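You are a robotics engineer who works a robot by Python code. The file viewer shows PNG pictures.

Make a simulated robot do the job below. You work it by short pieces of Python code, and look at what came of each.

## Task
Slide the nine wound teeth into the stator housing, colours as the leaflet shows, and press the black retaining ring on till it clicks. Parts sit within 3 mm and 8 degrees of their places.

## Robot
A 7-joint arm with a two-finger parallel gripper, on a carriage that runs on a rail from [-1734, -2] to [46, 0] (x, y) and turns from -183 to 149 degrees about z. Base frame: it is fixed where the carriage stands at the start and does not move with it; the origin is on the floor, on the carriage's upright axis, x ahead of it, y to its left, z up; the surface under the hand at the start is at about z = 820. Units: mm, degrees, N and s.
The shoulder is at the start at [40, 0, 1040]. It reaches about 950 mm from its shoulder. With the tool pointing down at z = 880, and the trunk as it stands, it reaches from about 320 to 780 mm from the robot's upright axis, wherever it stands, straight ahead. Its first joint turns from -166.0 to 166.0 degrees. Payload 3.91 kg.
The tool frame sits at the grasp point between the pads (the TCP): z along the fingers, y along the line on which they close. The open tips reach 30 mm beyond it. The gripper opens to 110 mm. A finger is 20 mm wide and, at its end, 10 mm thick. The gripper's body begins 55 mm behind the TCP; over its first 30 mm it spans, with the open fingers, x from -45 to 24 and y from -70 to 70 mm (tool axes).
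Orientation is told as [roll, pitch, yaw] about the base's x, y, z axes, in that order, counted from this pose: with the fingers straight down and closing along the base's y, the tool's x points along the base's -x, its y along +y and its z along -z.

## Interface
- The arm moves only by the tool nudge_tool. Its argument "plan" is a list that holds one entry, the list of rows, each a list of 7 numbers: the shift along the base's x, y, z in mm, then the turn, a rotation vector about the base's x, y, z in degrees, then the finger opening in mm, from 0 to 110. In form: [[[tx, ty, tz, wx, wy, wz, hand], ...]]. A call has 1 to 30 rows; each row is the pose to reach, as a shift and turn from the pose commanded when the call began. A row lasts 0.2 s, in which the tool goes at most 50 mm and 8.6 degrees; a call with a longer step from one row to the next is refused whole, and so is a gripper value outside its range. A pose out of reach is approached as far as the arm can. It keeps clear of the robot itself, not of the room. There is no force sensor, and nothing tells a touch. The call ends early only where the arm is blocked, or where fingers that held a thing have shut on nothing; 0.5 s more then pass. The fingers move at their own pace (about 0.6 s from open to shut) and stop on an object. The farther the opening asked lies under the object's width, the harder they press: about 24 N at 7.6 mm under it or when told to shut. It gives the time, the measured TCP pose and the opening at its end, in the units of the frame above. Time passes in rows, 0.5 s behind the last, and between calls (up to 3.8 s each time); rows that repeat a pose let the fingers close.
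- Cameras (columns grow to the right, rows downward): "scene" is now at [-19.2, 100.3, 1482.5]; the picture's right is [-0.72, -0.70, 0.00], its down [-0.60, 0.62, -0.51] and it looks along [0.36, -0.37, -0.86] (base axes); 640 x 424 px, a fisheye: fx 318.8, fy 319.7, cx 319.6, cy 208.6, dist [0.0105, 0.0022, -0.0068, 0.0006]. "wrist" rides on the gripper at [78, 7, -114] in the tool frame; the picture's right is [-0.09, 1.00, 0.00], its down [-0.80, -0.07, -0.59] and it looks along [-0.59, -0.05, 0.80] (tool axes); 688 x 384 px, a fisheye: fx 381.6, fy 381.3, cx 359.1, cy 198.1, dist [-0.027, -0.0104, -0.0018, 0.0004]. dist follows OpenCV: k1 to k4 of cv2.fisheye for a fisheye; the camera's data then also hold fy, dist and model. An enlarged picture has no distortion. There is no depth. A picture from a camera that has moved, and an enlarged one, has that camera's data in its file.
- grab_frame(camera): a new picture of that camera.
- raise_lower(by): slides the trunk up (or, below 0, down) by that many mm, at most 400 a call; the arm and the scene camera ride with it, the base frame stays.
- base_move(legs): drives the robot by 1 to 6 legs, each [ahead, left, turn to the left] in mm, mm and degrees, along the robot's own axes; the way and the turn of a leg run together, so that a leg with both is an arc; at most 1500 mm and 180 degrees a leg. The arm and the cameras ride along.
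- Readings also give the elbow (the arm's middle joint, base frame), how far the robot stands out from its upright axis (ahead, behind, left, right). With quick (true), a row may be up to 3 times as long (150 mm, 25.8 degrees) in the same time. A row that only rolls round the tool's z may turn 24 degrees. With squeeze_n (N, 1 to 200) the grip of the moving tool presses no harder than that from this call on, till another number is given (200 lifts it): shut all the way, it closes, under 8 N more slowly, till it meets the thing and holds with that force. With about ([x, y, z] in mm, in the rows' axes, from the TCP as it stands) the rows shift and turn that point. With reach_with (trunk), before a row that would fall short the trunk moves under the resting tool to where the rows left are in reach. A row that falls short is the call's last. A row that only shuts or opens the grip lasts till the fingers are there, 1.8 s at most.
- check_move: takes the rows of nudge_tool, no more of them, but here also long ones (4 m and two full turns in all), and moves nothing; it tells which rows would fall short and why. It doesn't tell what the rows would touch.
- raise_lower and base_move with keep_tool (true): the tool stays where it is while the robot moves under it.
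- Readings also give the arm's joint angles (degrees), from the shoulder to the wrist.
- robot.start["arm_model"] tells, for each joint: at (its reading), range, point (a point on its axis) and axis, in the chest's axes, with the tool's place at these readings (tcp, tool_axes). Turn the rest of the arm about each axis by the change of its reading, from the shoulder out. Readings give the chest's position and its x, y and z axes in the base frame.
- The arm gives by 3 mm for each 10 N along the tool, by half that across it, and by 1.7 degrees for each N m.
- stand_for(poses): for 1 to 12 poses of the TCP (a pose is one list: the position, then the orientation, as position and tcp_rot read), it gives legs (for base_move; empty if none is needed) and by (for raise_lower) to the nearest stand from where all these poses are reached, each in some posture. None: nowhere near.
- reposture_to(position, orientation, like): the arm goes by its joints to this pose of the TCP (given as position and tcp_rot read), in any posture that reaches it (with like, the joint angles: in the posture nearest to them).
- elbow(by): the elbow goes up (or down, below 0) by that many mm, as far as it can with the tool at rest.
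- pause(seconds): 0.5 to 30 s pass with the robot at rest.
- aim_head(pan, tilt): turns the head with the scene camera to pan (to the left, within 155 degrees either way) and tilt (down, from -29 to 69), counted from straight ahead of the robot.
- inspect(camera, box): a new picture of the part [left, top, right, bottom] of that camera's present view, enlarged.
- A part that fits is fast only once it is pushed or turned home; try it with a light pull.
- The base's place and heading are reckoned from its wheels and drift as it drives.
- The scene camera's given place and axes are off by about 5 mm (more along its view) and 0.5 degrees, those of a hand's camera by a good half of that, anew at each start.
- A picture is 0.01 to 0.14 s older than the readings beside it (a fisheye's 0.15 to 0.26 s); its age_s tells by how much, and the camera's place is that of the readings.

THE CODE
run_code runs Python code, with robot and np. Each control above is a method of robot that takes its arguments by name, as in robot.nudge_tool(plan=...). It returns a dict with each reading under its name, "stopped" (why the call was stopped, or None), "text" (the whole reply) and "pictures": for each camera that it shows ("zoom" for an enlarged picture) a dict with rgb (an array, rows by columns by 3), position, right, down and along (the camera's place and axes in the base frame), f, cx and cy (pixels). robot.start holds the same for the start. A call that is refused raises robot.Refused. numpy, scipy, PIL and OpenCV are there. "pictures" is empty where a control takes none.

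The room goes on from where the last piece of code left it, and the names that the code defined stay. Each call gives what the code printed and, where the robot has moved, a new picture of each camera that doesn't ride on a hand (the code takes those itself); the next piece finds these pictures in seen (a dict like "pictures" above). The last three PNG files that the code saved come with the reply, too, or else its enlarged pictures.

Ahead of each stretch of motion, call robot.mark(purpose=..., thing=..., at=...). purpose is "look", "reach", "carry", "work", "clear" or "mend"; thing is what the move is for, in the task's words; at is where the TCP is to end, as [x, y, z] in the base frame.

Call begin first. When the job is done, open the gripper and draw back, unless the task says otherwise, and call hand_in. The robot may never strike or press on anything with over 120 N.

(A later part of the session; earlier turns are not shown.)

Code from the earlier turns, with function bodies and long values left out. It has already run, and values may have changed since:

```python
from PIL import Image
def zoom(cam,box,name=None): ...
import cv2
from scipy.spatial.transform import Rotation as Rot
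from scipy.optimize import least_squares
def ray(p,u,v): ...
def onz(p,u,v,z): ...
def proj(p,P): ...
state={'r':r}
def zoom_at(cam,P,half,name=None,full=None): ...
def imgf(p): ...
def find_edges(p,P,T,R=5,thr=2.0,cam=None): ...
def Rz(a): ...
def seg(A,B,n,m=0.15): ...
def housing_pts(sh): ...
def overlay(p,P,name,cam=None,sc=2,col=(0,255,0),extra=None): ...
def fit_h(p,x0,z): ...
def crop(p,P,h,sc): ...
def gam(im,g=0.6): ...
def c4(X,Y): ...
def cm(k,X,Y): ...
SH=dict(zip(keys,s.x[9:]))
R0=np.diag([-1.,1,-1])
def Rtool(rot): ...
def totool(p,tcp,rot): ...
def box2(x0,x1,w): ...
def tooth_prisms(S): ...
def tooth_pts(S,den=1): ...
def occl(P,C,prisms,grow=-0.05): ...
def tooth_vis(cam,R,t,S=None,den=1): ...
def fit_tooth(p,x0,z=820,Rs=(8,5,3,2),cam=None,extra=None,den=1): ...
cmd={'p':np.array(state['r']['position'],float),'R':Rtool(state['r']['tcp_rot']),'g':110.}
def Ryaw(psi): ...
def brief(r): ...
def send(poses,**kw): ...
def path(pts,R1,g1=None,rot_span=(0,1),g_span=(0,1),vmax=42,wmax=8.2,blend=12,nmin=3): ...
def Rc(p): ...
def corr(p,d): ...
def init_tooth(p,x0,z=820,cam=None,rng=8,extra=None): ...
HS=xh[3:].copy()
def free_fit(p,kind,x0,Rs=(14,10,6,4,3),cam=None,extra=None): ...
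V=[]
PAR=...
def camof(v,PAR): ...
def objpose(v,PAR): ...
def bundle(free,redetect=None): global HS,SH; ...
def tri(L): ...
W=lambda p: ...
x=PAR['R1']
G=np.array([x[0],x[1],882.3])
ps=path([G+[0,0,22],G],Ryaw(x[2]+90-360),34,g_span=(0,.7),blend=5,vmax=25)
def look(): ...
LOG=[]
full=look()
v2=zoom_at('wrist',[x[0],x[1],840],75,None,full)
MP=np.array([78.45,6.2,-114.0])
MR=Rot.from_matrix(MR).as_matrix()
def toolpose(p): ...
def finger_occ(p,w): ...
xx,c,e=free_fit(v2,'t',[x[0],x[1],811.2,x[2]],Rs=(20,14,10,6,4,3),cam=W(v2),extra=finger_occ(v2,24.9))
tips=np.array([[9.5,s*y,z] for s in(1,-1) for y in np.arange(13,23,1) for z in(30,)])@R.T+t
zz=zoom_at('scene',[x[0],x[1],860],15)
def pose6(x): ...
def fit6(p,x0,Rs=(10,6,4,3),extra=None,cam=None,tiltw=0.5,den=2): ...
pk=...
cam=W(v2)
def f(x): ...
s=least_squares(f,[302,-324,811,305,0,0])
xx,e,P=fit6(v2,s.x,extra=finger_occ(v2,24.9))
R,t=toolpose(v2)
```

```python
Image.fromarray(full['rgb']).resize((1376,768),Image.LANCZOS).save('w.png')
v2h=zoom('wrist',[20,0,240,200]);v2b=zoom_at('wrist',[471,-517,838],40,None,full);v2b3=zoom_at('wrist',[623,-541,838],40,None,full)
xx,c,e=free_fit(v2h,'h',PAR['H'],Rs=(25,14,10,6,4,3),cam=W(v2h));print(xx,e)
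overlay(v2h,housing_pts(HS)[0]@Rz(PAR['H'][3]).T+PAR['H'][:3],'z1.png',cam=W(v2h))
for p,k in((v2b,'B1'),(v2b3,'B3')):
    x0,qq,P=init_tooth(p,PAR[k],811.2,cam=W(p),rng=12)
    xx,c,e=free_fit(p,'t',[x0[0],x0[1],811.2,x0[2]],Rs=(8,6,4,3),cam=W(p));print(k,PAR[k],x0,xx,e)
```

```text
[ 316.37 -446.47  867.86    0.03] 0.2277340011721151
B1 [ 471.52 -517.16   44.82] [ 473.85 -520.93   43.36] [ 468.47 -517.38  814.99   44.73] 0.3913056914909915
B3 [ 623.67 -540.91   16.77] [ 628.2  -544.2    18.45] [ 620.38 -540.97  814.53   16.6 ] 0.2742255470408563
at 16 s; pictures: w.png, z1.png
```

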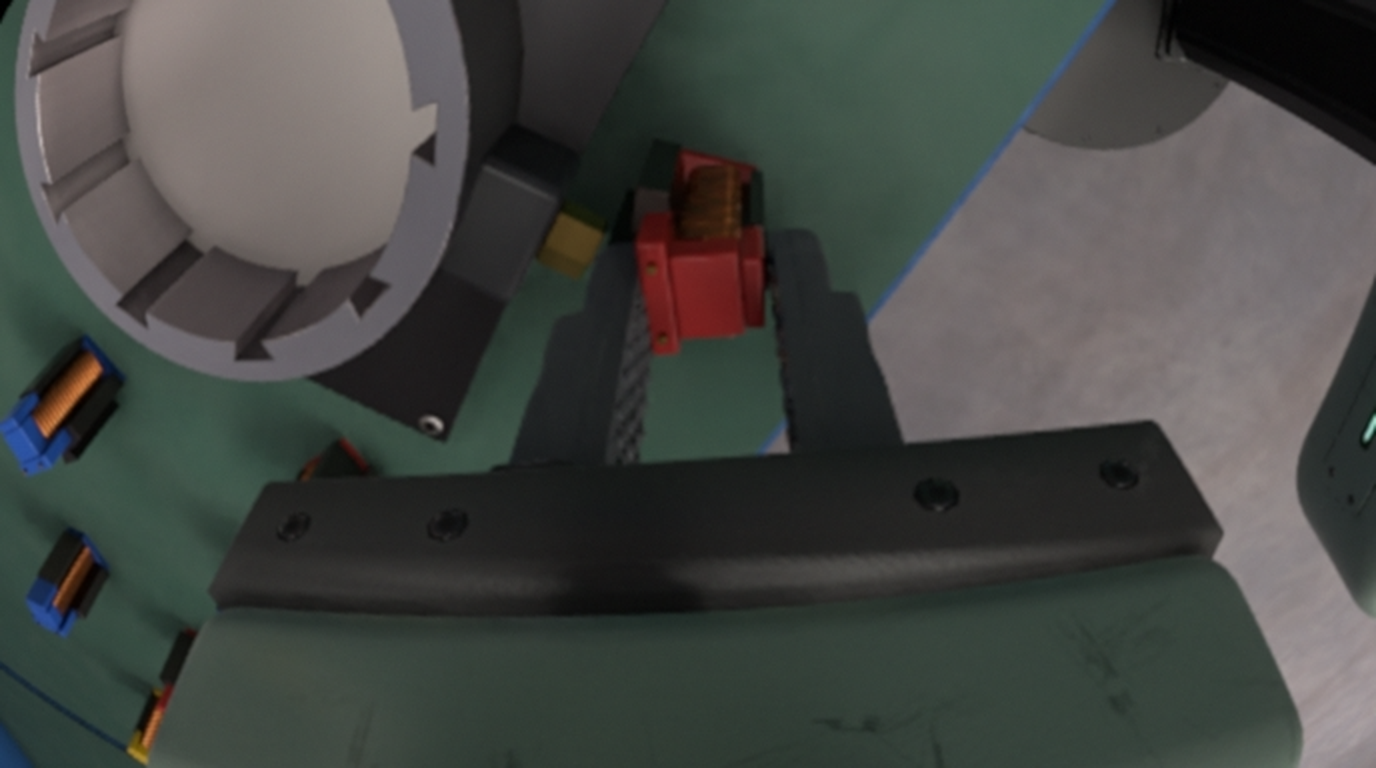

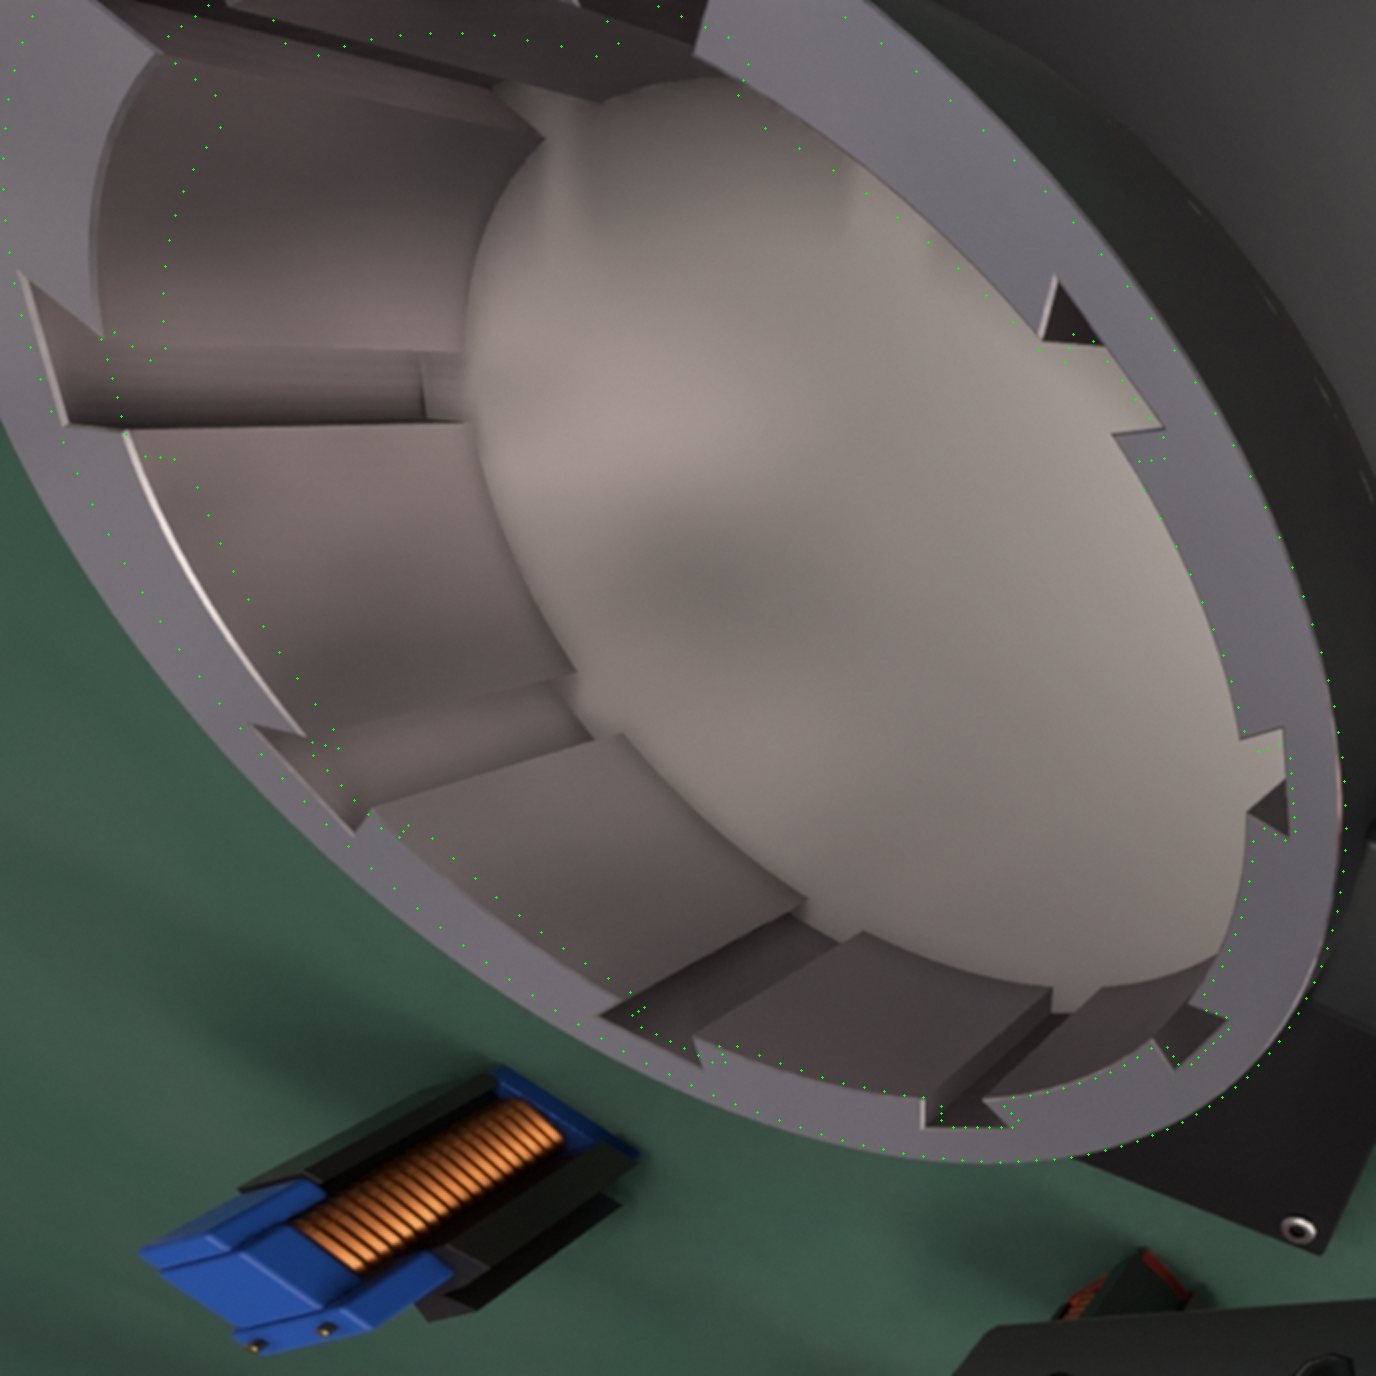

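```python
PAR['v2']=np.zeros(6);PAR['u1']=PAR.pop('v1')
def camof(v,PAR):
    if v['vid']=='s': return corr(v['p'],PAR['cs'])
    return corr(v['p'],PAR['cw']+PAR['u1' if v['vid']==1 else 'v%d'%v['vid']])
xx,c,e=free_fit(v2h,'h',[316.37,-446.47,867.86,0.03],Rs=(4,3),cam=W(v2h));V.append(dict(p=v2h,o='H',vid=2,c=c))
for p,k,x0 in((v2b,'B1',[468.47,-517.38,814.99,44.73]),(v2b3,'B3',[620.38,-540.97,814.53,16.6])):
    xx,c,e=free_fit(p,'t',x0,Rs=(4,3),cam=W(p));V.append(dict(p=p,o=k,vid=2,c=c))
def add_held(p,x6,name,vid,w):
    PAR[name]=np.array(x6,float);R,t=pose6(x6);P0,T_=tooth_pts(SH);m=~finger_occ(p,w)(P0@R.T+t)
    ok,tg,n,st=find_edges(p,P0@R.T+t,T_@R.T,4,cam=W(p));V.append(dict(p=p,o=name,vid=vid,c=(ok&m&tooth_vis(W(p),R,t),tg,n),mask=m))
add_held(v2,[299.5,-324.59,816.07,305.15,.92,1.18],'h2',2,24.9)
SH0=PAR['SH'].copy()*0.985
bundle(list(PAR));bundle(list(PAR),4)
for k in PAR:print(k,PAR[k])
print({k:round(float(v),2) for k,v in SH.items()})
R,t=toolpose(v2);print(t,R.T@(PAR['h2'][:3]-t))
```

```text
[0.25, 0.25, 0.38, 0.23, 0.48, 0.34, 0.25, 0.29, 0.27, 0.23, 0.3, 0.28, 0.25, 0.3, 0.31, 0.25, 0.2, 0.33, 0.24, 0.49, 0.69]
[0.25, 0.23, 0.37, 0.26, 0.48, 0.32, 0.24, 0.32, 0.25, 0.21, 0.28, 0.28, 0.22, 0.27, 0.29, 0.26, 0.2, 0.32, 0.31, 0.42, 0.68]
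cw [ 2.31  2.95 -1.31 -0.15  0.01  0.28]
cs [ 2.44  0.2   0.17 -0.1  -0.17  0.35]
H [ 315.26 -445.23  870.82    0.11]
HS [67.99 56.35 61.35  4.24  6.59]
zt [819.24]
SH [11.87  5.57 12.65  4.04  7.6   9.1  53.57 53.53 53.71 48.27 37.64  4.14  4.04  6.2  16.34 12.81 18.75 15.79  3.52 21.03  6.07 13.07  2.53  7.7
  8.51 11.86  7.59 11.94 15.91]
fw [9.56 0.8 ]
R1 [ 298.19 -324.62  305.5 ]
R2 [ 455.68 -393.54  132.46]
R3 [ 655.09 -450.24  177.53]
Y1 [ 258.44 -578.94  287.83]
Y2 [ 591.22 -303.53   23.79]
Y3 [ 780.23 -492.91   70.02]
B1 [ 465.37 -514.98   44.84]
B2 [ 527.17 -412.56   57.13]
B3 [ 615.31 -538.06   16.81]
v0 [-0.   -0.14 -0.01  0.05  0.    0.04]
v2 [-0.07  0.13 -0.01 -0.05 -0.01 -0.05]
u1 [ 0.76  0.94 -4.69  0.07  0.15 -0.01]
h2 [ 298.64 -325.23  819.52  305.23    0.88    0.98]
{'g': 11.87, 't1': 5.57, 'w1': 12.65, 't2': 4.04, 'w2': 7.6, 'w3': 9.1, 'H': 53.57, 'H2': 53.53, 'H3': 53.71, 'hm': 48.27, 'hc': 37.64, 'hb': 4.14, 'hd': 4.04, 'yi': 6.2, 'yw1': 16.34, 'yo': 12.81, 'yw2': 18.75, 'xn': 15.79, 'an': 3.52, 'xb': 21.03, 'bw': 6.07, 'sx': 13.07, 'st': 2.53, 'sw1': 7.7, 'sw2': 8.51, 'bx': 11.86, 'bw1': 7.59, 'bo': 11.94, 'bw2': 15.91}
[ 301.45 -323.08  887.19] [ 3.4   0.35 67.68]
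at 16 s; pictures: none, as the robot has not moved
```

```python
RT=39.95
def slot_pose(a,H=None):
    H=PAR['H'] if H is None else H;R=Rz(a+H[3]);return R,H[:3]+R@[RT,0,0]
def inhand(p,x6):
    R,t=toolpose(p);Ro,to=pose6(x6);return R.T@Ro,R.T@(to-t)
def tool_for(Ro,to,ih):
    R=Ro@ih[0].T;return R,to-R@ih[1]
ih=inhand(v2,PAR['h2']);Rs_,ts=slot_pose(270)
R1_,p1=tool_for(Rs_,ts+[0,0,4],ih);print(p1,Rot.from_matrix(R1_@R0).as_euler('xyz',degrees=True))
robot.mark(purpose='carry',thing='red wound tooth',at=list(map(float,p1-[0,0,42])))
ps=path([[*cmd['p'][:2],968],[*p1[:2],968],p1],R1_,rot_span=(.25,.88),blend=10)
r=send(ps+[ps[-1]]*2)
def measure(a,ih,show=True):
    full=look();w=state['r']['grip_width'];R,t=toolpose(full);Ro=R@ih[0];to=t+R@ih[1]
    pt=zoom_at('wrist',to+Ro@[6,0,30],72,None,full)
    ph=zoom_at('wrist',PAR['H'][:3],135,None,full)
    yaw=np.degrees(np.arctan2(Ro[1,0],Ro[0,0]));tl=Rot.from_matrix(Ro@Rz(-yaw)).as_rotvec(degrees=True)
    fo=finger_occ(pt,w)
    x6,e,P=fit6(pt,np.r_[to,yaw+tl[2],tl[:2]],Rs=(20,14,10,6,4,3),extra=fo,tiltw=0.1)
    Ro,to=pose6(x6);C=W(pt)['position']
    def occ(Q):
        h=fo(Q)|occl((Q-to)@Ro,Ro.T@(C-to),tooth_prisms(SH),0.7)
        for b in placed:
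            Rb,tb=slot_pose(b);tb=tb-[0,0,37.6];h|=occl((Q-tb)@Rb,Rb.T@(C-tb),tooth_prisms(SH),1.0)
        return h
    Hh,c,eh=free_fit(ph,'h',PAR['H'],Rs=(12,8,5,3,2),cam=W(ph),extra=occ)
    print('tooth',x6,e,'| housing',Hh,round(eh,2),c[0].sum())
    Rs_,ts=slot_pose(a,Hh);rel=Rs_.T@(to-ts);rv=Rot.from_matrix(Rs_.T@Ro).as_rotvec(degrees=True)
    print('in slot frame: origin',rel,'dovetail',Rs_.T@(to+Ro@[18,0,4]-ts)-[18,0,0],'rot',rv,'| in hand',inhand(pt,x6)[1],'| tcp-cmd',t-cmd['p'])
    if show:
        Ph=housing_pts(HS)[0]@Rz(Hh[3]).T+Hh[:3];Ph=Ph[~occ(Ph)]
        Image.fromarray(gam(np.hstack([overlay(pt,P,None,cam=W(pt),sc=1,extra=[(Ph,(255,255,0))]),overlay(ph,Ph,None,cam=W(ph),sc=1)]),.7)).save('m.png')
    return dict(pt=pt,ph=ph,x6=x6,H=Hh,c=c,a=a,ih=inhand(pt,x6),occ=occ)
placed=[]
m=measure(270,ih)
```

```text
[ 318.52 -483.53  942.49] [-1.68 -0.18  0.37]
t 18.1 pos [318.8, -483.8, 943.3] rot [-1.7, -0.5, 0.2] grip 23.6 J [-11.9, 28.9, -14.2, 102.8, 8.7, 47.6, -67.6] chest 1039.6 stop None
tooth [ 315.67 -485.79  875.11  -89.51   -2.26   -0.33] (0.29, np.float64(0.89)) | housing [ 315.99 -445.53  870.94    0.12] 0.54 229
in slot frame: origin [ 0.31 -0.41  4.17] dovetail [ 0.14 -0.32  8.88] rot [ 0.32 -2.26  0.36] | in hand [ 3.61 -0.66 68.56] | tcp-cmd [0.27 0.26 1.17]
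at 18 s; pictures: scene, m.png
```

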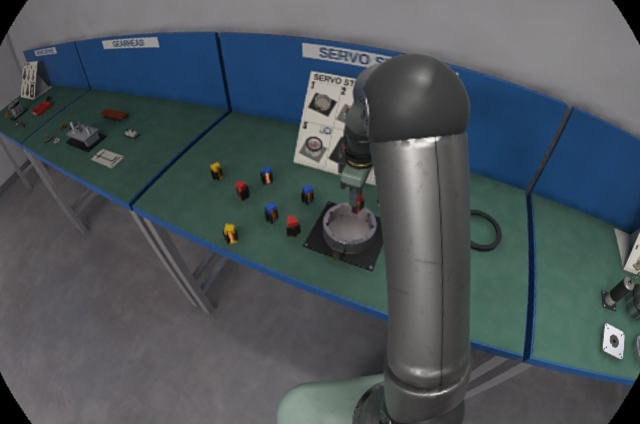

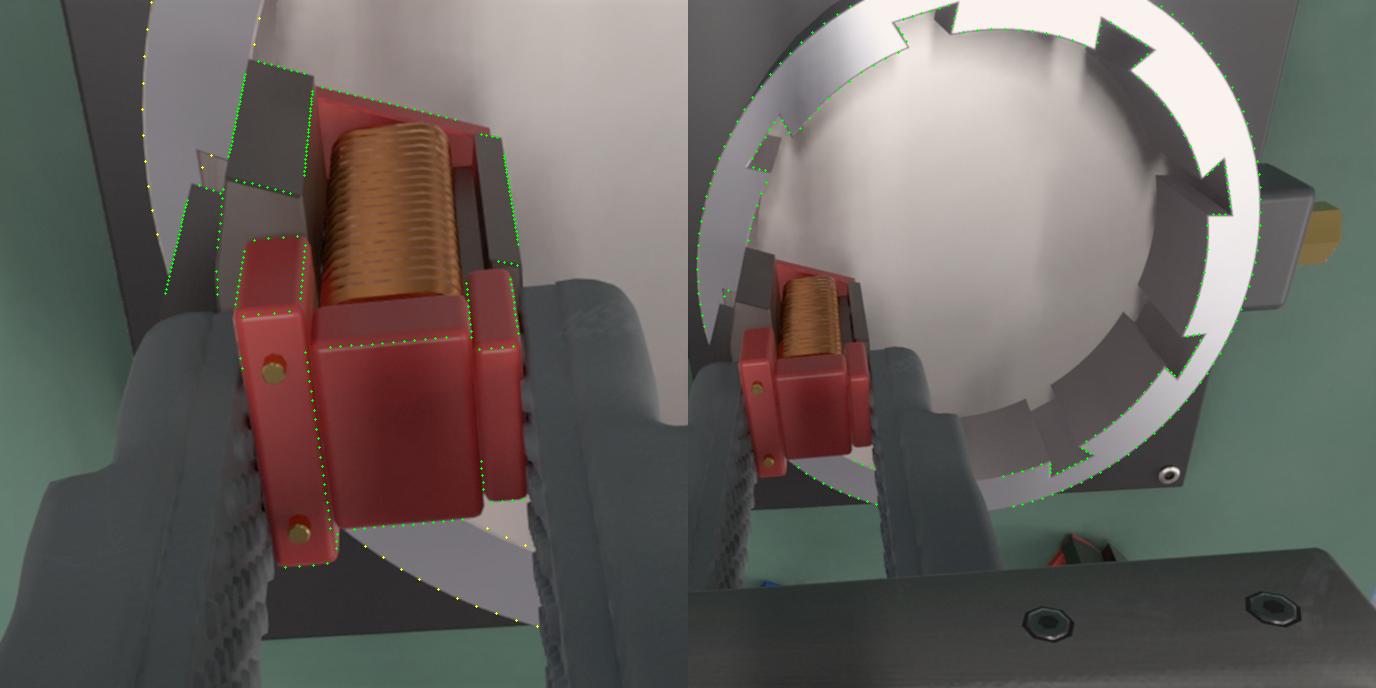

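```python
def add_view(m):
    n=max(int(k[1:]) for k in PAR if k[0]=='v')+1;PAR['v%d'%n]=np.zeros(6)
    Ph=housing_pts(HS)[0]@Rz(m['H'][3]).T+m['H'][:3]
    V.append(dict(p=m['ph'],o='H',vid=n,c=m['c'],mask=~m['occ'](Ph)))
    add_held(m['pt'],m['x6'],'h%d'%n,n,state['r']['grip_width'])
add_view(m);bundle(list(PAR));bundle(list(PAR),3)
for k in('cw','H','HS','zt','fw','v0','v2','v3'):print(k,PAR[k])
m=measure(270,m['ih'],False)
def aim(m,dz,dr=0,dt=0):
    """commanded tool pose that brings the tooth's foot dz above the rim in its slot"""
    Rs_,ts=slot_pose(m['a'],m['H']);Rn,pn=tool_for(Rs_,ts+Rs_@[dr,dt,dz],m['ih']);R,t=toolpose(m['pt'])
    return cmd['p']+pn-t,Rn@R.T@cmd['R']
RT=HS[2]-SH['xb']-0.38;print(RT)
p1,R1_=aim(m,-2.5)
ps=path([p1],R1_,nmin=2);r=send(ps+[ps[-1]])
m=measure(270,m['ih'])
```

```text
[0.27, 0.25, 0.34, 0.28, 0.47, 0.32, 0.23, 0.34, 0.27, 0.21, 0.27, 0.28, 0.23, 0.28, 0.29, 0.26, 0.27, 0.32, 0.31, 0.41, 0.53, 0.28, 0.72]
[0.29, 0.26, 0.31, 0.29, 0.49, 0.25, 0.22, 0.36, 0.29, 0.23, 0.28, 0.25, 0.21, 0.29, 0.28, 0.27, 0.28, 0.29, 0.24, 0.39, 0.57, 0.25, 0.72]
cw [ 2.15  3.03 -1.56 -0.14  0.06  0.23]
H [ 315.59 -445.39  870.89    0.18]
HS [68.02 56.43 61.44  4.28  6.64]
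zt [819.29]
fw [9.58 0.87]
v0 [-0.1  -0.03 -0.02  0.02 -0.02  0.03]
v2 [-0.13  0.21  0.1  -0.06 -0.01 -0.05]
v3 [ 0.07 -0.2  -0.1   0.04  0.02  0.01]
tooth [ 315.53 -485.79  875.41  -89.49   -2.28   -0.37] (0.21, np.float64(0.91)) | housing [ 315.9  -445.56  870.98    0.19] 0.54 232
in slot frame: origin [ 0.28 -0.51  4.42] dovetail [ 0.11 -0.43  9.13] rot [ 0.35 -2.28  0.32] | in hand [ 3.75 -0.66 68.27] | tcp-cmd [0.27 0.26 1.17]
40.00721763771697
t 18.9 pos [320.6, -485.5, 936.5] rot [0.5, -0.1, -0.2] grip 23.6 J [-11.1, 30.9, -13.7, 100.8, 9.5, 49.9, -67.9] chest 1039.6 stop None
tooth [ 316.76 -485.91  867.71  -90.08   -0.06    0.05] (0.19, np.float64(0.93)) | housing [ 315.81 -445.75  870.43   -0.2 ] 0.45 218
in slot frame: origin [ 0.15  1.09 -2.72] dovetail [0.15 1.13 1.3 ] rot [-0.05 -0.06  0.12] | in hand [ 3.76 -0.65 68.18] | tcp-cmd [ 1.1  -0.01  0.3 ]
at 19 s; pictures: scene, m.png
```

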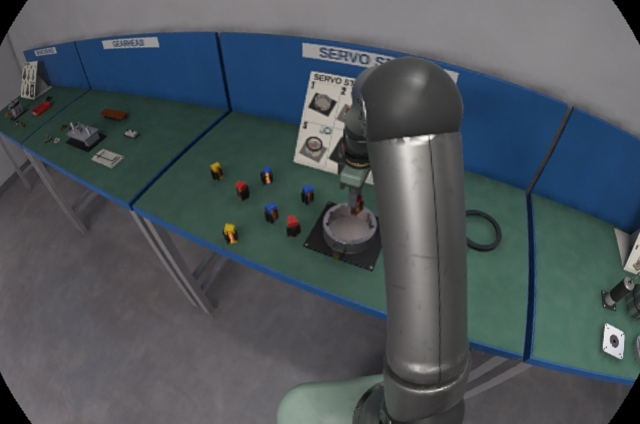

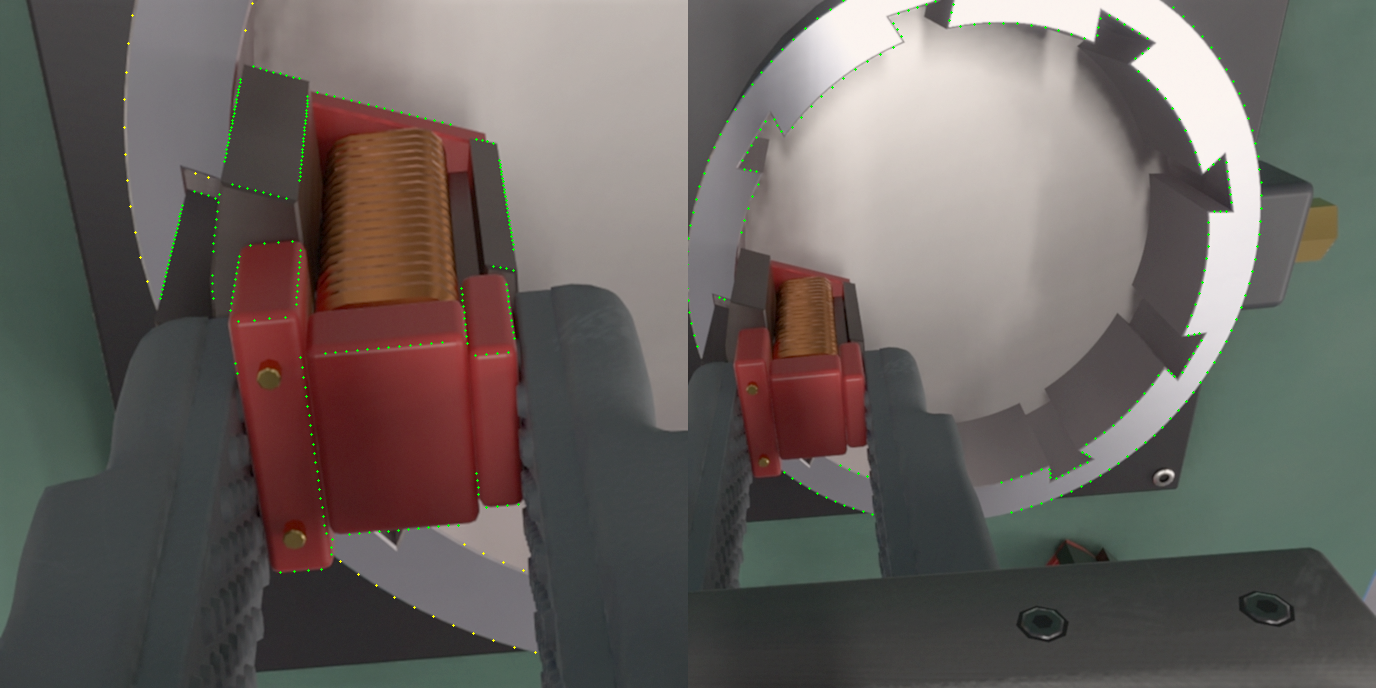

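```python
def fit_h6(ps_,x0,occ,Rs=(12,8,5,3,2)):
    x=np.array(x0,float);P0,T_=housing_pts(HS)
    for R_ in Rs:
        R,t=pose6(x);v=~occ(P0@R.T+t);C=[]
        for p in ps_:
            k=p['f']/ps_[0]['f'];ok,tg,n,st=find_edges(p,P0@R.T+t,T_@R.T,int(round(R_*k)),cam=W(p));C.append((W(p),ok&v,tg,n,k))
        def f(x):
            R,t=pose6(x);return np.concatenate([((proj(c,P0[ok]@R.T+t)-tg[ok])*n[ok]).sum(1)/k**.5 for c,ok,tg,n,k in C]+[x[4:]*5])
        s=least_squares(f,x,loss='soft_l1',f_scale=max(R_/6,.5));x=s.x
    return x,C[0][1:4],np.median(abs(s.fun))
def slot_pose(a,H=None):
    H=PAR['H'] if H is None else H
    R,t=pose6(np.r_[H,0,0][:6]);R=R@Rz(a);return R,t+R@[RT,0,0]
def x6of(Ro,to):
    yaw=np.degrees(np.arctan2(Ro[1,0],Ro[0,0]));tl=Rot.from_matrix(Ro@Rz(-yaw)).as_rotvec(degrees=True);return np.r_[to,yaw+tl[2],tl[:2]]
def measure(a,ih,show=True,guess=None):
    full=look();w=state['r']['grip_width'];R,t=toolpose(full);Ro=R@ih[0];to=t+R@ih[1]
    if guess is not None: Ro,to=guess
    pt=zoom_at('wrist',to+Ro@[6,0,30],72,None,full)
    ph=zoom_at('wrist',PAR['H'][:3],140,None,full)
    fo=finger_occ(pt,w)
    x6,e,P=fit6(pt,x6of(Ro,to),Rs=(20,14,10,6,4,3),extra=lambda Q:fo(Q)|static_occ(Q,W(pt)['position']),tiltw=0.1)
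    Ro,to=pose6(x6);C=W(pt)['position']
    def occ(Q): return fo(Q)|occl((Q-to)@Ro,Ro.T@(C-to),tooth_prisms(SH),0.7)|static_occ(Q,C,False)
    Hh,c,eh=fit_h6([ph,pt],np.r_[PAR['H'],0,0],occ)
    print('tooth',x6,e,'| housing',Hh,round(eh,2),c[0].sum())
    Rs_,ts=slot_pose(a,Hh);rel=Rs_.T@(to-ts);rv=Rot.from_matrix(Rs_.T@Ro).as_rotvec(degrees=True);dv=Rs_.T@(to+Ro@[18,0,4]-ts)-[18,0,0]
    print('in slot frame: origin',rel,'dovetail',dv,'rot',rv,'| in hand',inhand(pt,x6)[1],'| tcp-cmd',t-cmd['p'])
    if show:
        Rh,th=pose6(Hh);Ph=housing_pts(HS)[0]@Rh.T+th;Ph=Ph[~occ(Ph)]
        Image.fromarray(gam(np.hstack([overlay(pt,P,None,cam=W(pt),sc=1,extra=[(Ph,(255,255,0))]),overlay(ph,Ph,None,cam=W(ph),sc=1)]),.7)).save('m.png')
    return dict(pt=pt,ph=ph,x6=x6,H=Hh,c=c,a=a,ih=inhand(pt,x6),occ=occ,dv=dv,rv=rv,rel=rel,q=e[1])
def static_occ(Q,C,wall=True):
    h=np.zeros(len(Q),bool)
    for b in placed:
        Rb,tb=slot_pose(b);tb=tb-[0,0,37.6];h|=occl((Q-tb)@Rb,Rb.T@(C-tb),tooth_prisms(SH),1.0)
    if wall:
        H=PAR['H'];s=(H[2]-Q[:,2])/(C[2]-Q[:,2]);X=Q+(C-Q)*s[:,None]
        h|=(s>0)&(np.linalg.norm(X[:,:2]-H[:2],axis=1)>HS[1]-1)
    return h
m=measure(270,m['ih'],False)
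p1,R1_=aim(m,-3.0);print(p1-cmd['p'])
r=send([(p1,R1_,0)]*2)
m=measure(270,m['ih'])
for L in LOG: print(L[0],Rot.from_matrix(L[1]@MR.T).as_rotvec(degrees=True),Rot.from_matrix(L[5]@MR.T@L[3].T).as_rotvec(degrees=True))
```

```text
tooth [ 316.76 -485.91  867.72  -90.08   -0.05    0.05] (0.21, np.float64(0.93)) | housing [ 315.73 -445.77  870.23   -0.32    0.03   -0.3 ] 0.43 230
in slot frame: origin [ 0.12  1.25 -2.5 ] dovetail [0.12 1.35 1.52] rot [-0.35 -0.08  0.25] | in hand [ 3.76 -0.64 68.17] | tcp-cmd [ 1.1  -0.01  0.3 ]
[-1.66  0.03 -0.49]
t 19.4 pos [318.6, -485.8, 936.4] rot [0.5, -0.1, -0.2] grip 23.6 J [-11.0, 30.8, -13.7, 101.0, 9.5, 49.7, -68.0] chest 1039.6 stop None
tooth [ 316.12 -485.53  867.66  -90.05   -0.08   -0.04] (0.23, np.float64(0.92)) | housing [ 315.37 -445.17  870.95   -0.01   -0.2    -0.17] 0.48 236
in slot frame: origin [ 0.35  0.75 -3.43] dovetail [0.36 0.75 0.53] rot [-0.13  0.12 -0.03] | in hand [ 3.79 -0.66 68.15] | tcp-cmd [2.04 0.37 0.72]
[  79.1     6.3  -113.52] [-0.1   0.01  0.12] [-0.39 -0.14  0.07]
[  79.1     6.3  -113.52] [-0.1   0.01  0.12] [-0.39 -0.14  0.07]
[  78.27    6.18 -114.52] [-0.15  0.1  -0.17] [ 0.14 -0.22 -0.  ]
[  78.27    6.18 -114.52] [-0.15  0.1  -0.17] [ 0.14 -0.22 -0.  ]
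[  78.22    5.42 -113.59] [-0.14  0.14  0.03] [ 0.04 -0.14 -0.28]
[  78.22    5.42 -113.59] [-0.14  0.14  0.03] [ 0.04 -0.14 -0.28]
[  77.12    6.12 -113.49] [-0.13  0.04  0.01] [-0.04  0.12 -0.01]
at 19 s; pictures: scene, m.png
```

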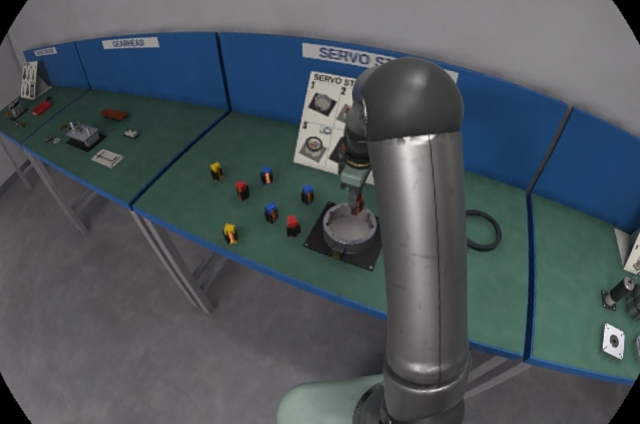

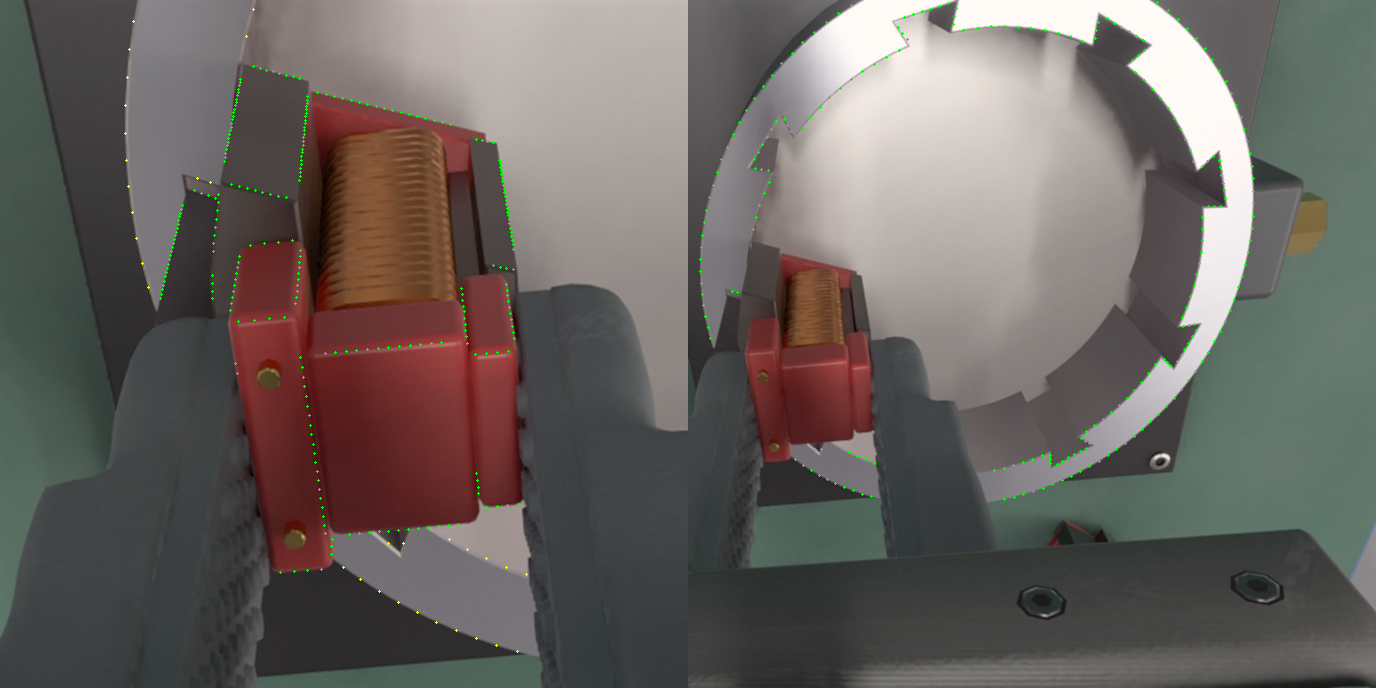

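```python
m=measure(270,m['ih'],False)
def settle():
    r=robot.pause(seconds=0.5);state['r']=r;brief(r)
settle()
m=measure(270,m['ih'])
```

```text
tooth [ 316.12 -485.53  867.66  -90.02   -0.08   -0.03] (0.22, np.float64(0.92)) | housing [ 315.37 -445.16  870.95   -0.01   -0.2    -0.17] 0.48 236
in slot frame: origin [ 0.35  0.75 -3.43] dovetail [0.35 0.75 0.53] rot [-0.13  0.13 -0.01] | in hand [ 3.8  -0.66 68.15] | tcp-cmd [2.04 0.37 0.72]
t 19.9 pos [318.7, -485.8, 936.5] rot [0.5, -0.1, -0.2] grip 23.6 J [-11.0, 30.8, -13.7, 101.0, 9.5, 49.7, -68.0] chest 1039.6 stop None
tooth [ 316.19 -485.55  867.78  -90.02   -0.1    -0.04] (0.23, np.float64(0.91)) | housing [ 316.83 -445.62  871.64    0.01   -0.19   -0.1 ] 0.48 239
in slot frame: origin [-0.09 -0.66 -3.99] dovetail [-0.09 -0.66 -0.02] rot [-0.06  0.1  -0.03] | in hand [ 3.8  -0.66 68.12] | tcp-cmd [2.12 0.36 0.8 ]
at 20 s; pictures: scene, m.png
```

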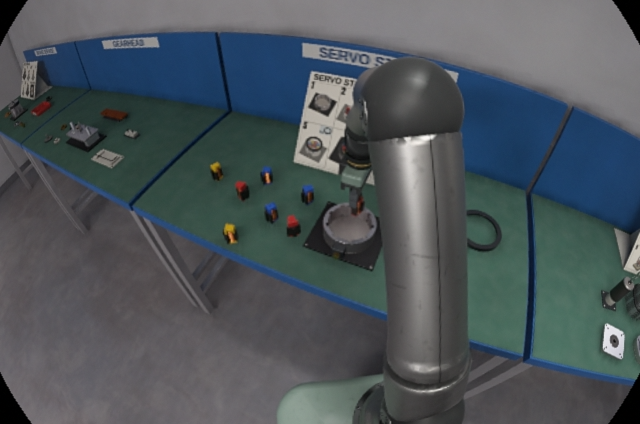

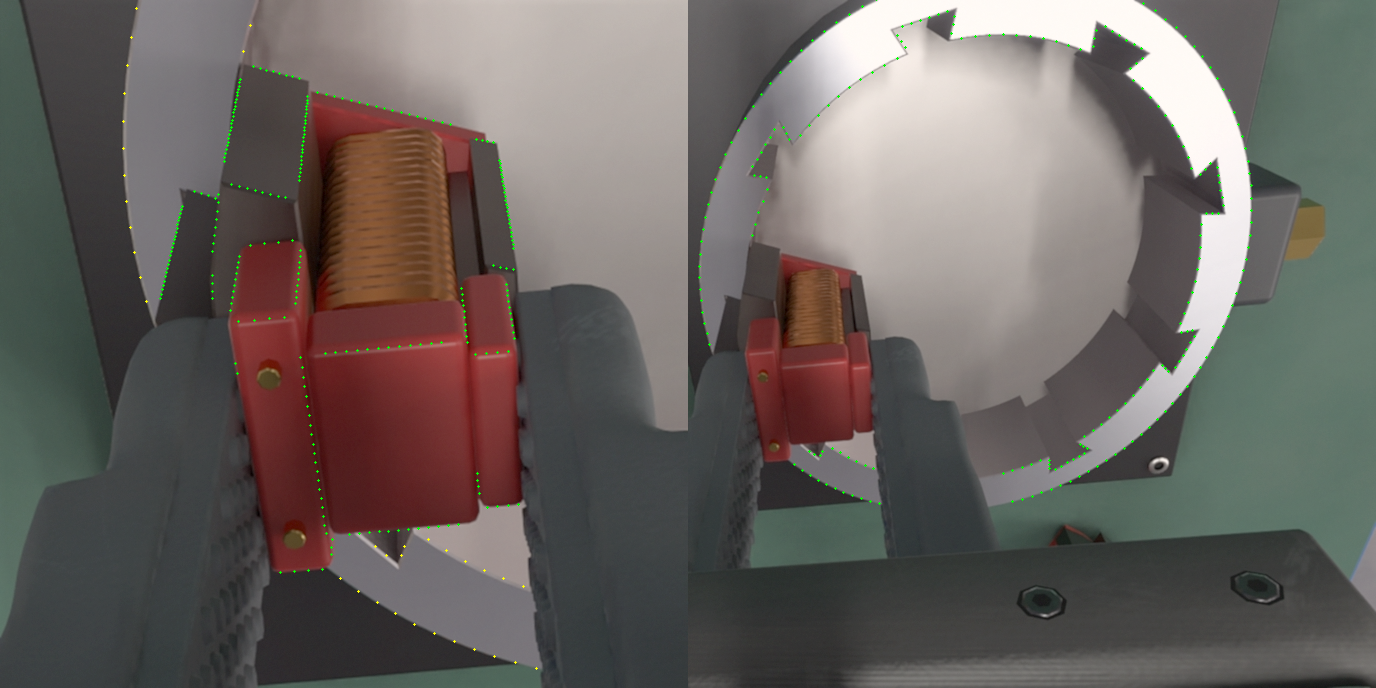

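```python
p1,R1_=aim(m,-3.7)
robot.mark(purpose='carry',thing='red wound tooth',at=list(map(float,p1-[0,0,34])))
r=send([(p1,R1_,0),(p1-[0,0,.7],R1_,0),(p1-[0,0,2.5],R1_,0),(p1-[0,0,5.5],R1_,0)])
print(np.array(r['position'])-cmd['p'])
settle()
m=measure(270,m['ih'])
```

```text
t 21.1 pos [319.6, -486.2, 930.3] rot [0.6, -0.2, -0.2] grip 23.6 J [-10.8, 31.4, -13.5, 101.1, 9.7, 49.2, -68.1] chest 1039.6 stop None
[ 1.22 -0.22  0.4 ]
t 21.6 pos [319.6, -486.1, 930.3] rot [0.5, -0.1, -0.2] grip 23.6 J [-10.9, 31.3, -13.5, 101.1, 9.6, 49.1, -68.1] chest 1039.6 stop None
tooth [ 315.35 -485.83  861.72  -90.1    -0.06    0.11] (0.27, np.float64(0.89)) | housing [ 315.51 -445.4   871.02   -0.08   -0.16   -0.03] 0.51 239
in slot frame: origin [ 0.4  -0.12 -9.42] dovetail [ 0.4  -0.12 -5.45] rot [-0.15  0.1  -0.02] | in hand [ 3.81 -0.65 68.11] | tcp-cmd [ 0.87 -0.   -0.08]
at 22 s; pictures: scene, m.png
```

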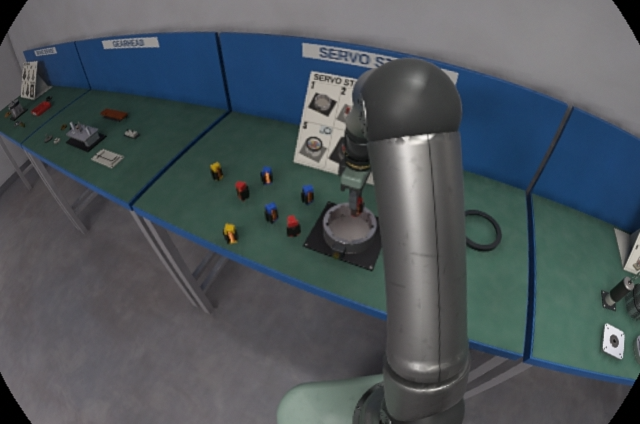

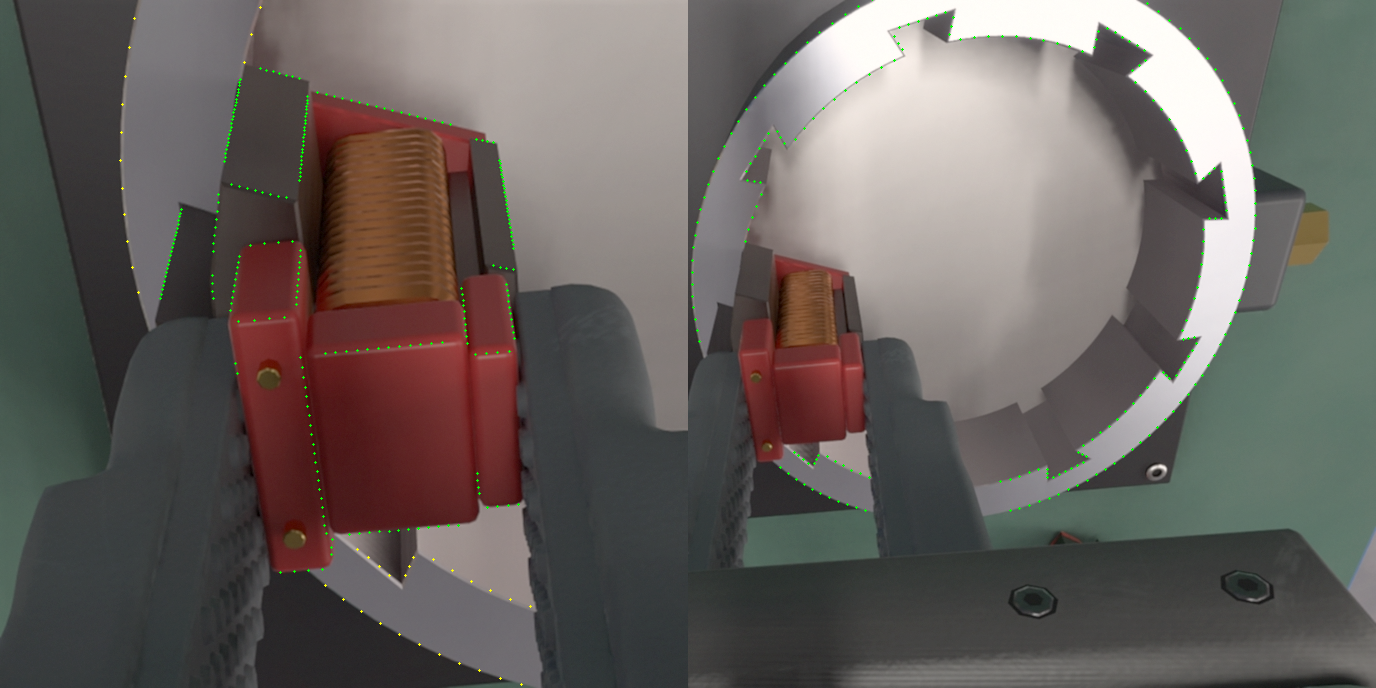

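```python
p1,R1_=aim(m,-40.5,dr=0.15);R1_=cmd['R']
robot.mark(purpose='work',thing='red wound tooth',at=list(map(float,p1+[0,0,3])))
r=send(path([p1],R1_,vmax=9))
print(np.array(r['position'])-cmd['p'])
settle()
m=measure(270,m['ih'])
```

```text
t 23.0 pos [319.3, -486.3, 902.7] rot [0.5, -0.1, -0.1] grip 23.6 J [-10.2, 33.9, -12.7, 102.1, 10.2, 45.6, -68.6] chest 1039.8 stop None
[ 0.95 -0.6   3.88]
t 23.5 pos [319.3, -486.3, 902.7] rot [0.5, -0.1, -0.2] grip 23.6 J [-10.2, 33.9, -12.7, 102.1, 10.2, 45.6, -68.6] chest 1039.6 stop None
tooth [ 315.76 -485.28  834.86  -90.02   -0.06    0.06] (0.35, np.float64(0.9)) | housing [ 316.   -445.03  872.76   -0.06   -0.46   -0.29] 0.54 197
in slot frame: origin [ -0.06  -0.4  -38.21] dovetail [ -0.04  -0.36 -34.34] rot [-0.35  0.4   0.04] | in hand [ 3.81 -0.64 68.14] | tcp-cmd [1.24 0.3  4.19]
at 24 s; pictures: scene, m.png
```

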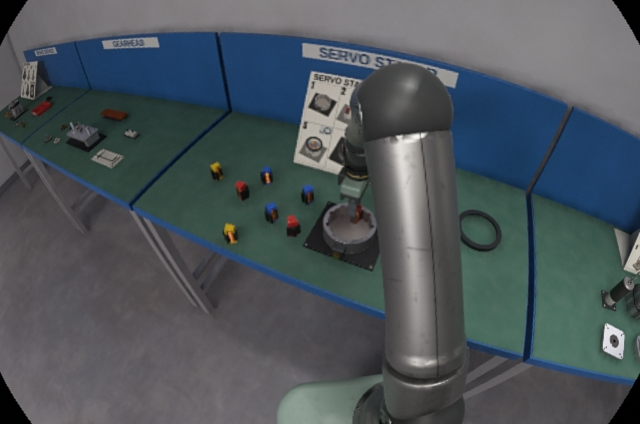

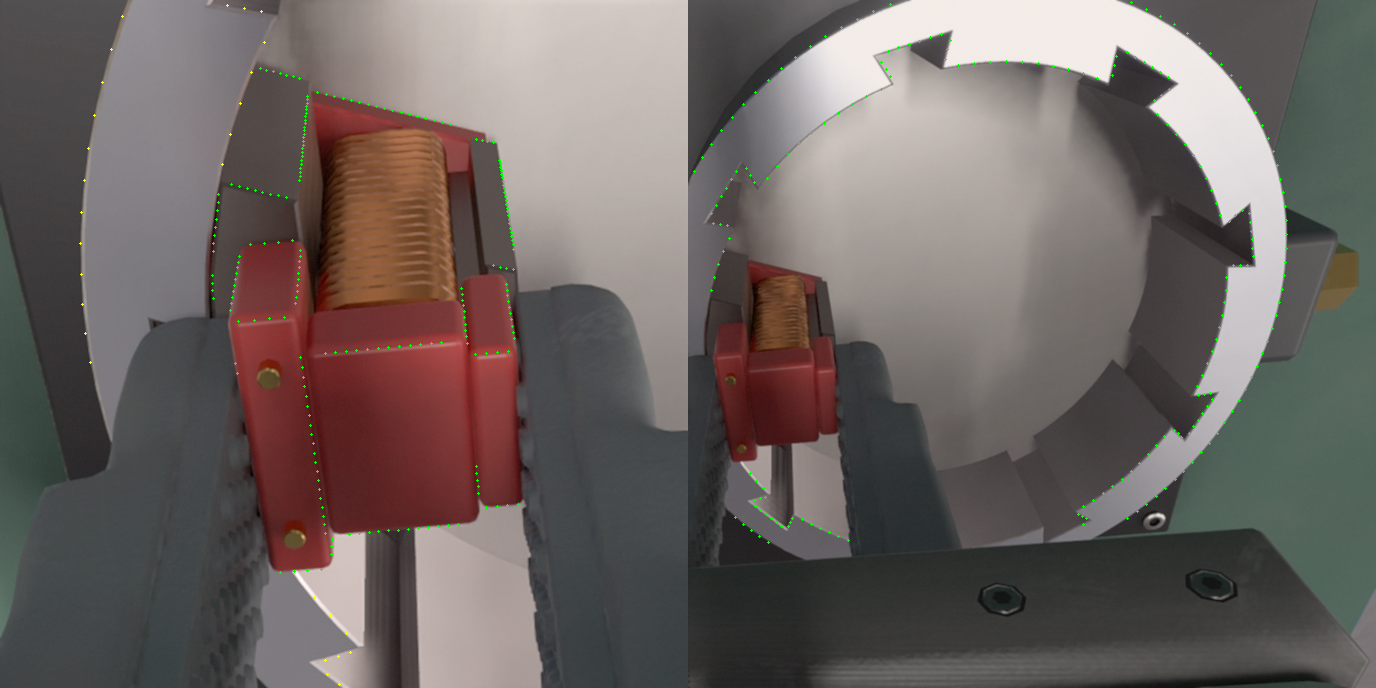

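```python
pdown=cmd['p'].copy()
r=send(path([pdown+[0,0,5]],cmd['R'],nmin=2))
settle();print(np.array(r['position'])-cmd['p'])
m=measure(270,m['ih'])
```

```text
t 24.2 pos [318.2, -486.6, 904.2] rot [0.6, -0.2, -0.1] grip 23.6 J [-10.1, 33.6, -12.6, 102.1, 10.2, 45.8, -68.7] chest 1039.5 stop None
t 24.7 pos [318.2, -486.6, 904.2] rot [0.6, -0.3, 0.0] grip 23.6 J [-10.0, 33.6, -12.6, 102.1, 10.3, 45.8, -68.7] chest 1039.6 stop None
[-0.15 -0.9   0.38]
tooth [ 315.64 -484.09  836.44  -89.89    0.1     0.04] (0.38, np.float64(0.9)) | housing [ 315.78 -443.82  872.32    0.03   -0.43   -0.26] 0.52 206
in slot frame: origin [ -0.02  -0.32 -36.19] dovetail [  0.02  -0.28 -32.35] rot [-0.3   0.53  0.07] | in hand [ 3.75 -0.61 68.39] | tcp-cmd [0.95 1.33 1.01]
at 25 s; pictures: scene, m.png
```

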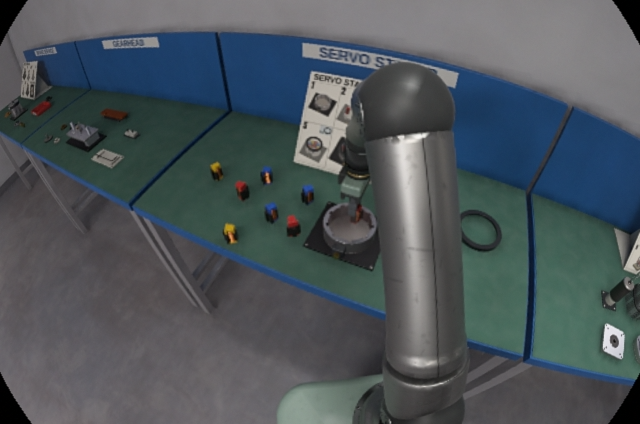

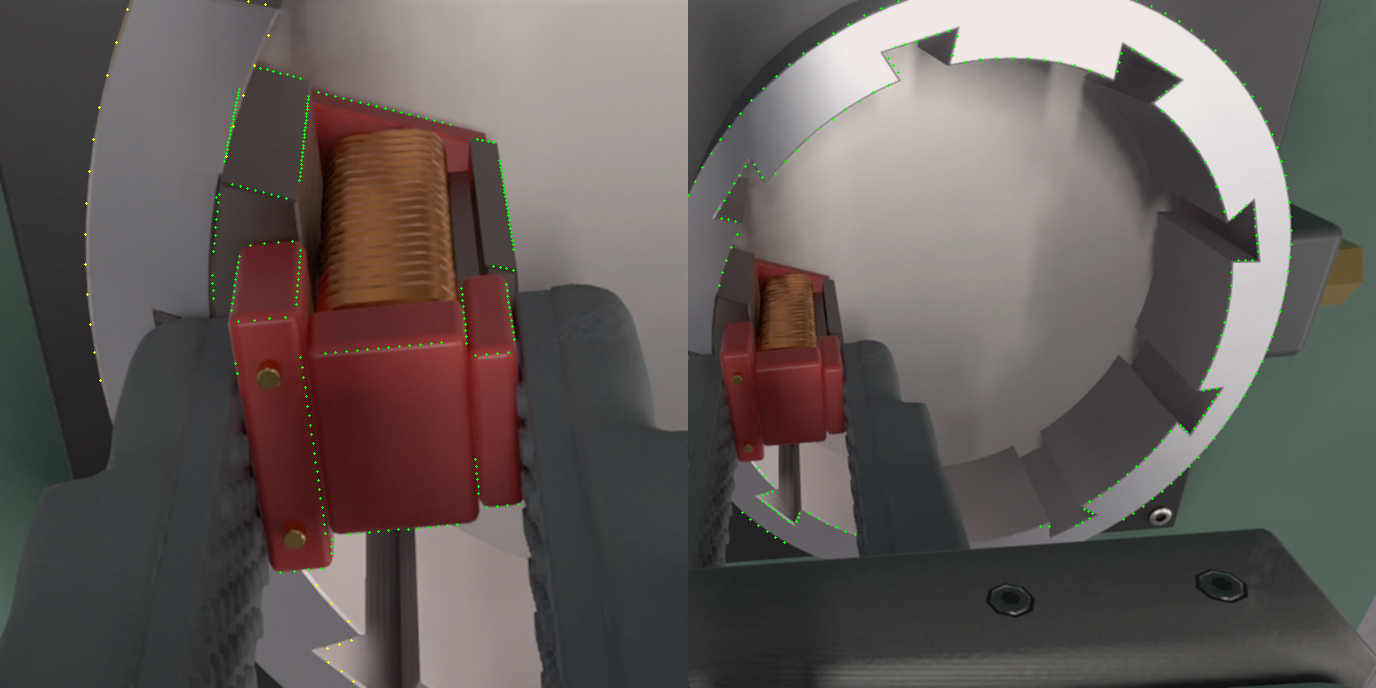

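```python
OPEN=36
Rk=cmd['R']
r=send([(pdown+[0,0,2.5],Rk,0),(pdown,Rk,0),(pdown+[0,0,2.6],Rk,0)])
robot.mark(purpose='clear',thing='red wound tooth',at=list(map(float,cmd['p'])))
r=send([(cmd['p'].copy(),Rk,OPEN)])
placed.append(270)
def to_hover(k,psi,name,zt=940):
    x=PAR[k];tgt=np.array([x[0]-.7,x[1],914.])
    robot.mark(purpose='reach',thing=name,at=[float(x[0]),float(x[1]),889.5])
    r=send(path([[*cmd['p'][:2],zt],[*tgt[:2],zt],tgt],Ryaw(psi),OPEN,rot_span=(.13,.95),blend=8));settle()
def see_tooth(k):
    full=look();x=PAR[k];p=zoom_at('wrist',[x[0],x[1],849],70,None,full);fo=finger_occ(p,state['r']['grip_width'])
    x0,qq,P=init_tooth(p,x,819.3,cam=W(p),rng=6,extra=fo)
    x6,e,P=fit6(p,[x0[0],x0[1],819.3,x0[2],0,0],Rs=(14,10,6,4,3),extra=fo,tiltw=3)
    Rt,tt=inhand(p,x6);xc=x6of(cmd['R']@Rt,cmd['p']+cmd['R']@tt)
    print(k,'prior',x,'seen',x6,e,'by command',xc)
    Image.fromarray(gam(np.hstack([overlay(p,P,None,cam=W(p),sc=1),np.pad(full['rgb'],((0,304),(0,0),(0,0)))]),.7)).save('t.png')
    return xc
to_hover('R2',42.5,'red wound tooth')
xc=see_tooth('R2')
```

```text
t 25.5 pos [320.0, -485.8, 901.6] rot [0.5, 0.0, -0.2] grip 23.6 J [-10.1, 33.9, -12.6, 102.1, 10.1, 45.6, -68.5] chest 1039.6 stop None
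t 26.1 pos [319.8, -485.8, 901.6] rot [0.5, 0.0, -0.2] grip 35.6 J [-10.1, 33.8, -12.6, 102.1, 10.1, 45.6, -68.5] chest 1039.6 stop None
t 28.4 pos [455.1, -393.3, 915.5] rot [-0.1, 0.1, 42.5] grip 35.6 J [-20.1, 33.4, -1.9, 99.3, 1.3, 47.2, -86.0] chest 1039.9 stop None
t 28.9 pos [454.9, -393.6, 915.5] rot [-0.1, 0.2, 42.4] grip 35.6 J [-20.1, 33.4, -1.9, 99.3, 1.3, 47.2, -86.0] chest 1039.9 stop None
R2 prior [ 456.01 -393.49  132.57] seen [ 455.56 -393.12  819.93  132.48   -0.11   -0.01] (0.31, np.float64(0.89)) by command [ 456.09 -393.8   818.63  132.55   -0.1    -0.1 ]
at 29 s; pictures: scene, t.png
```

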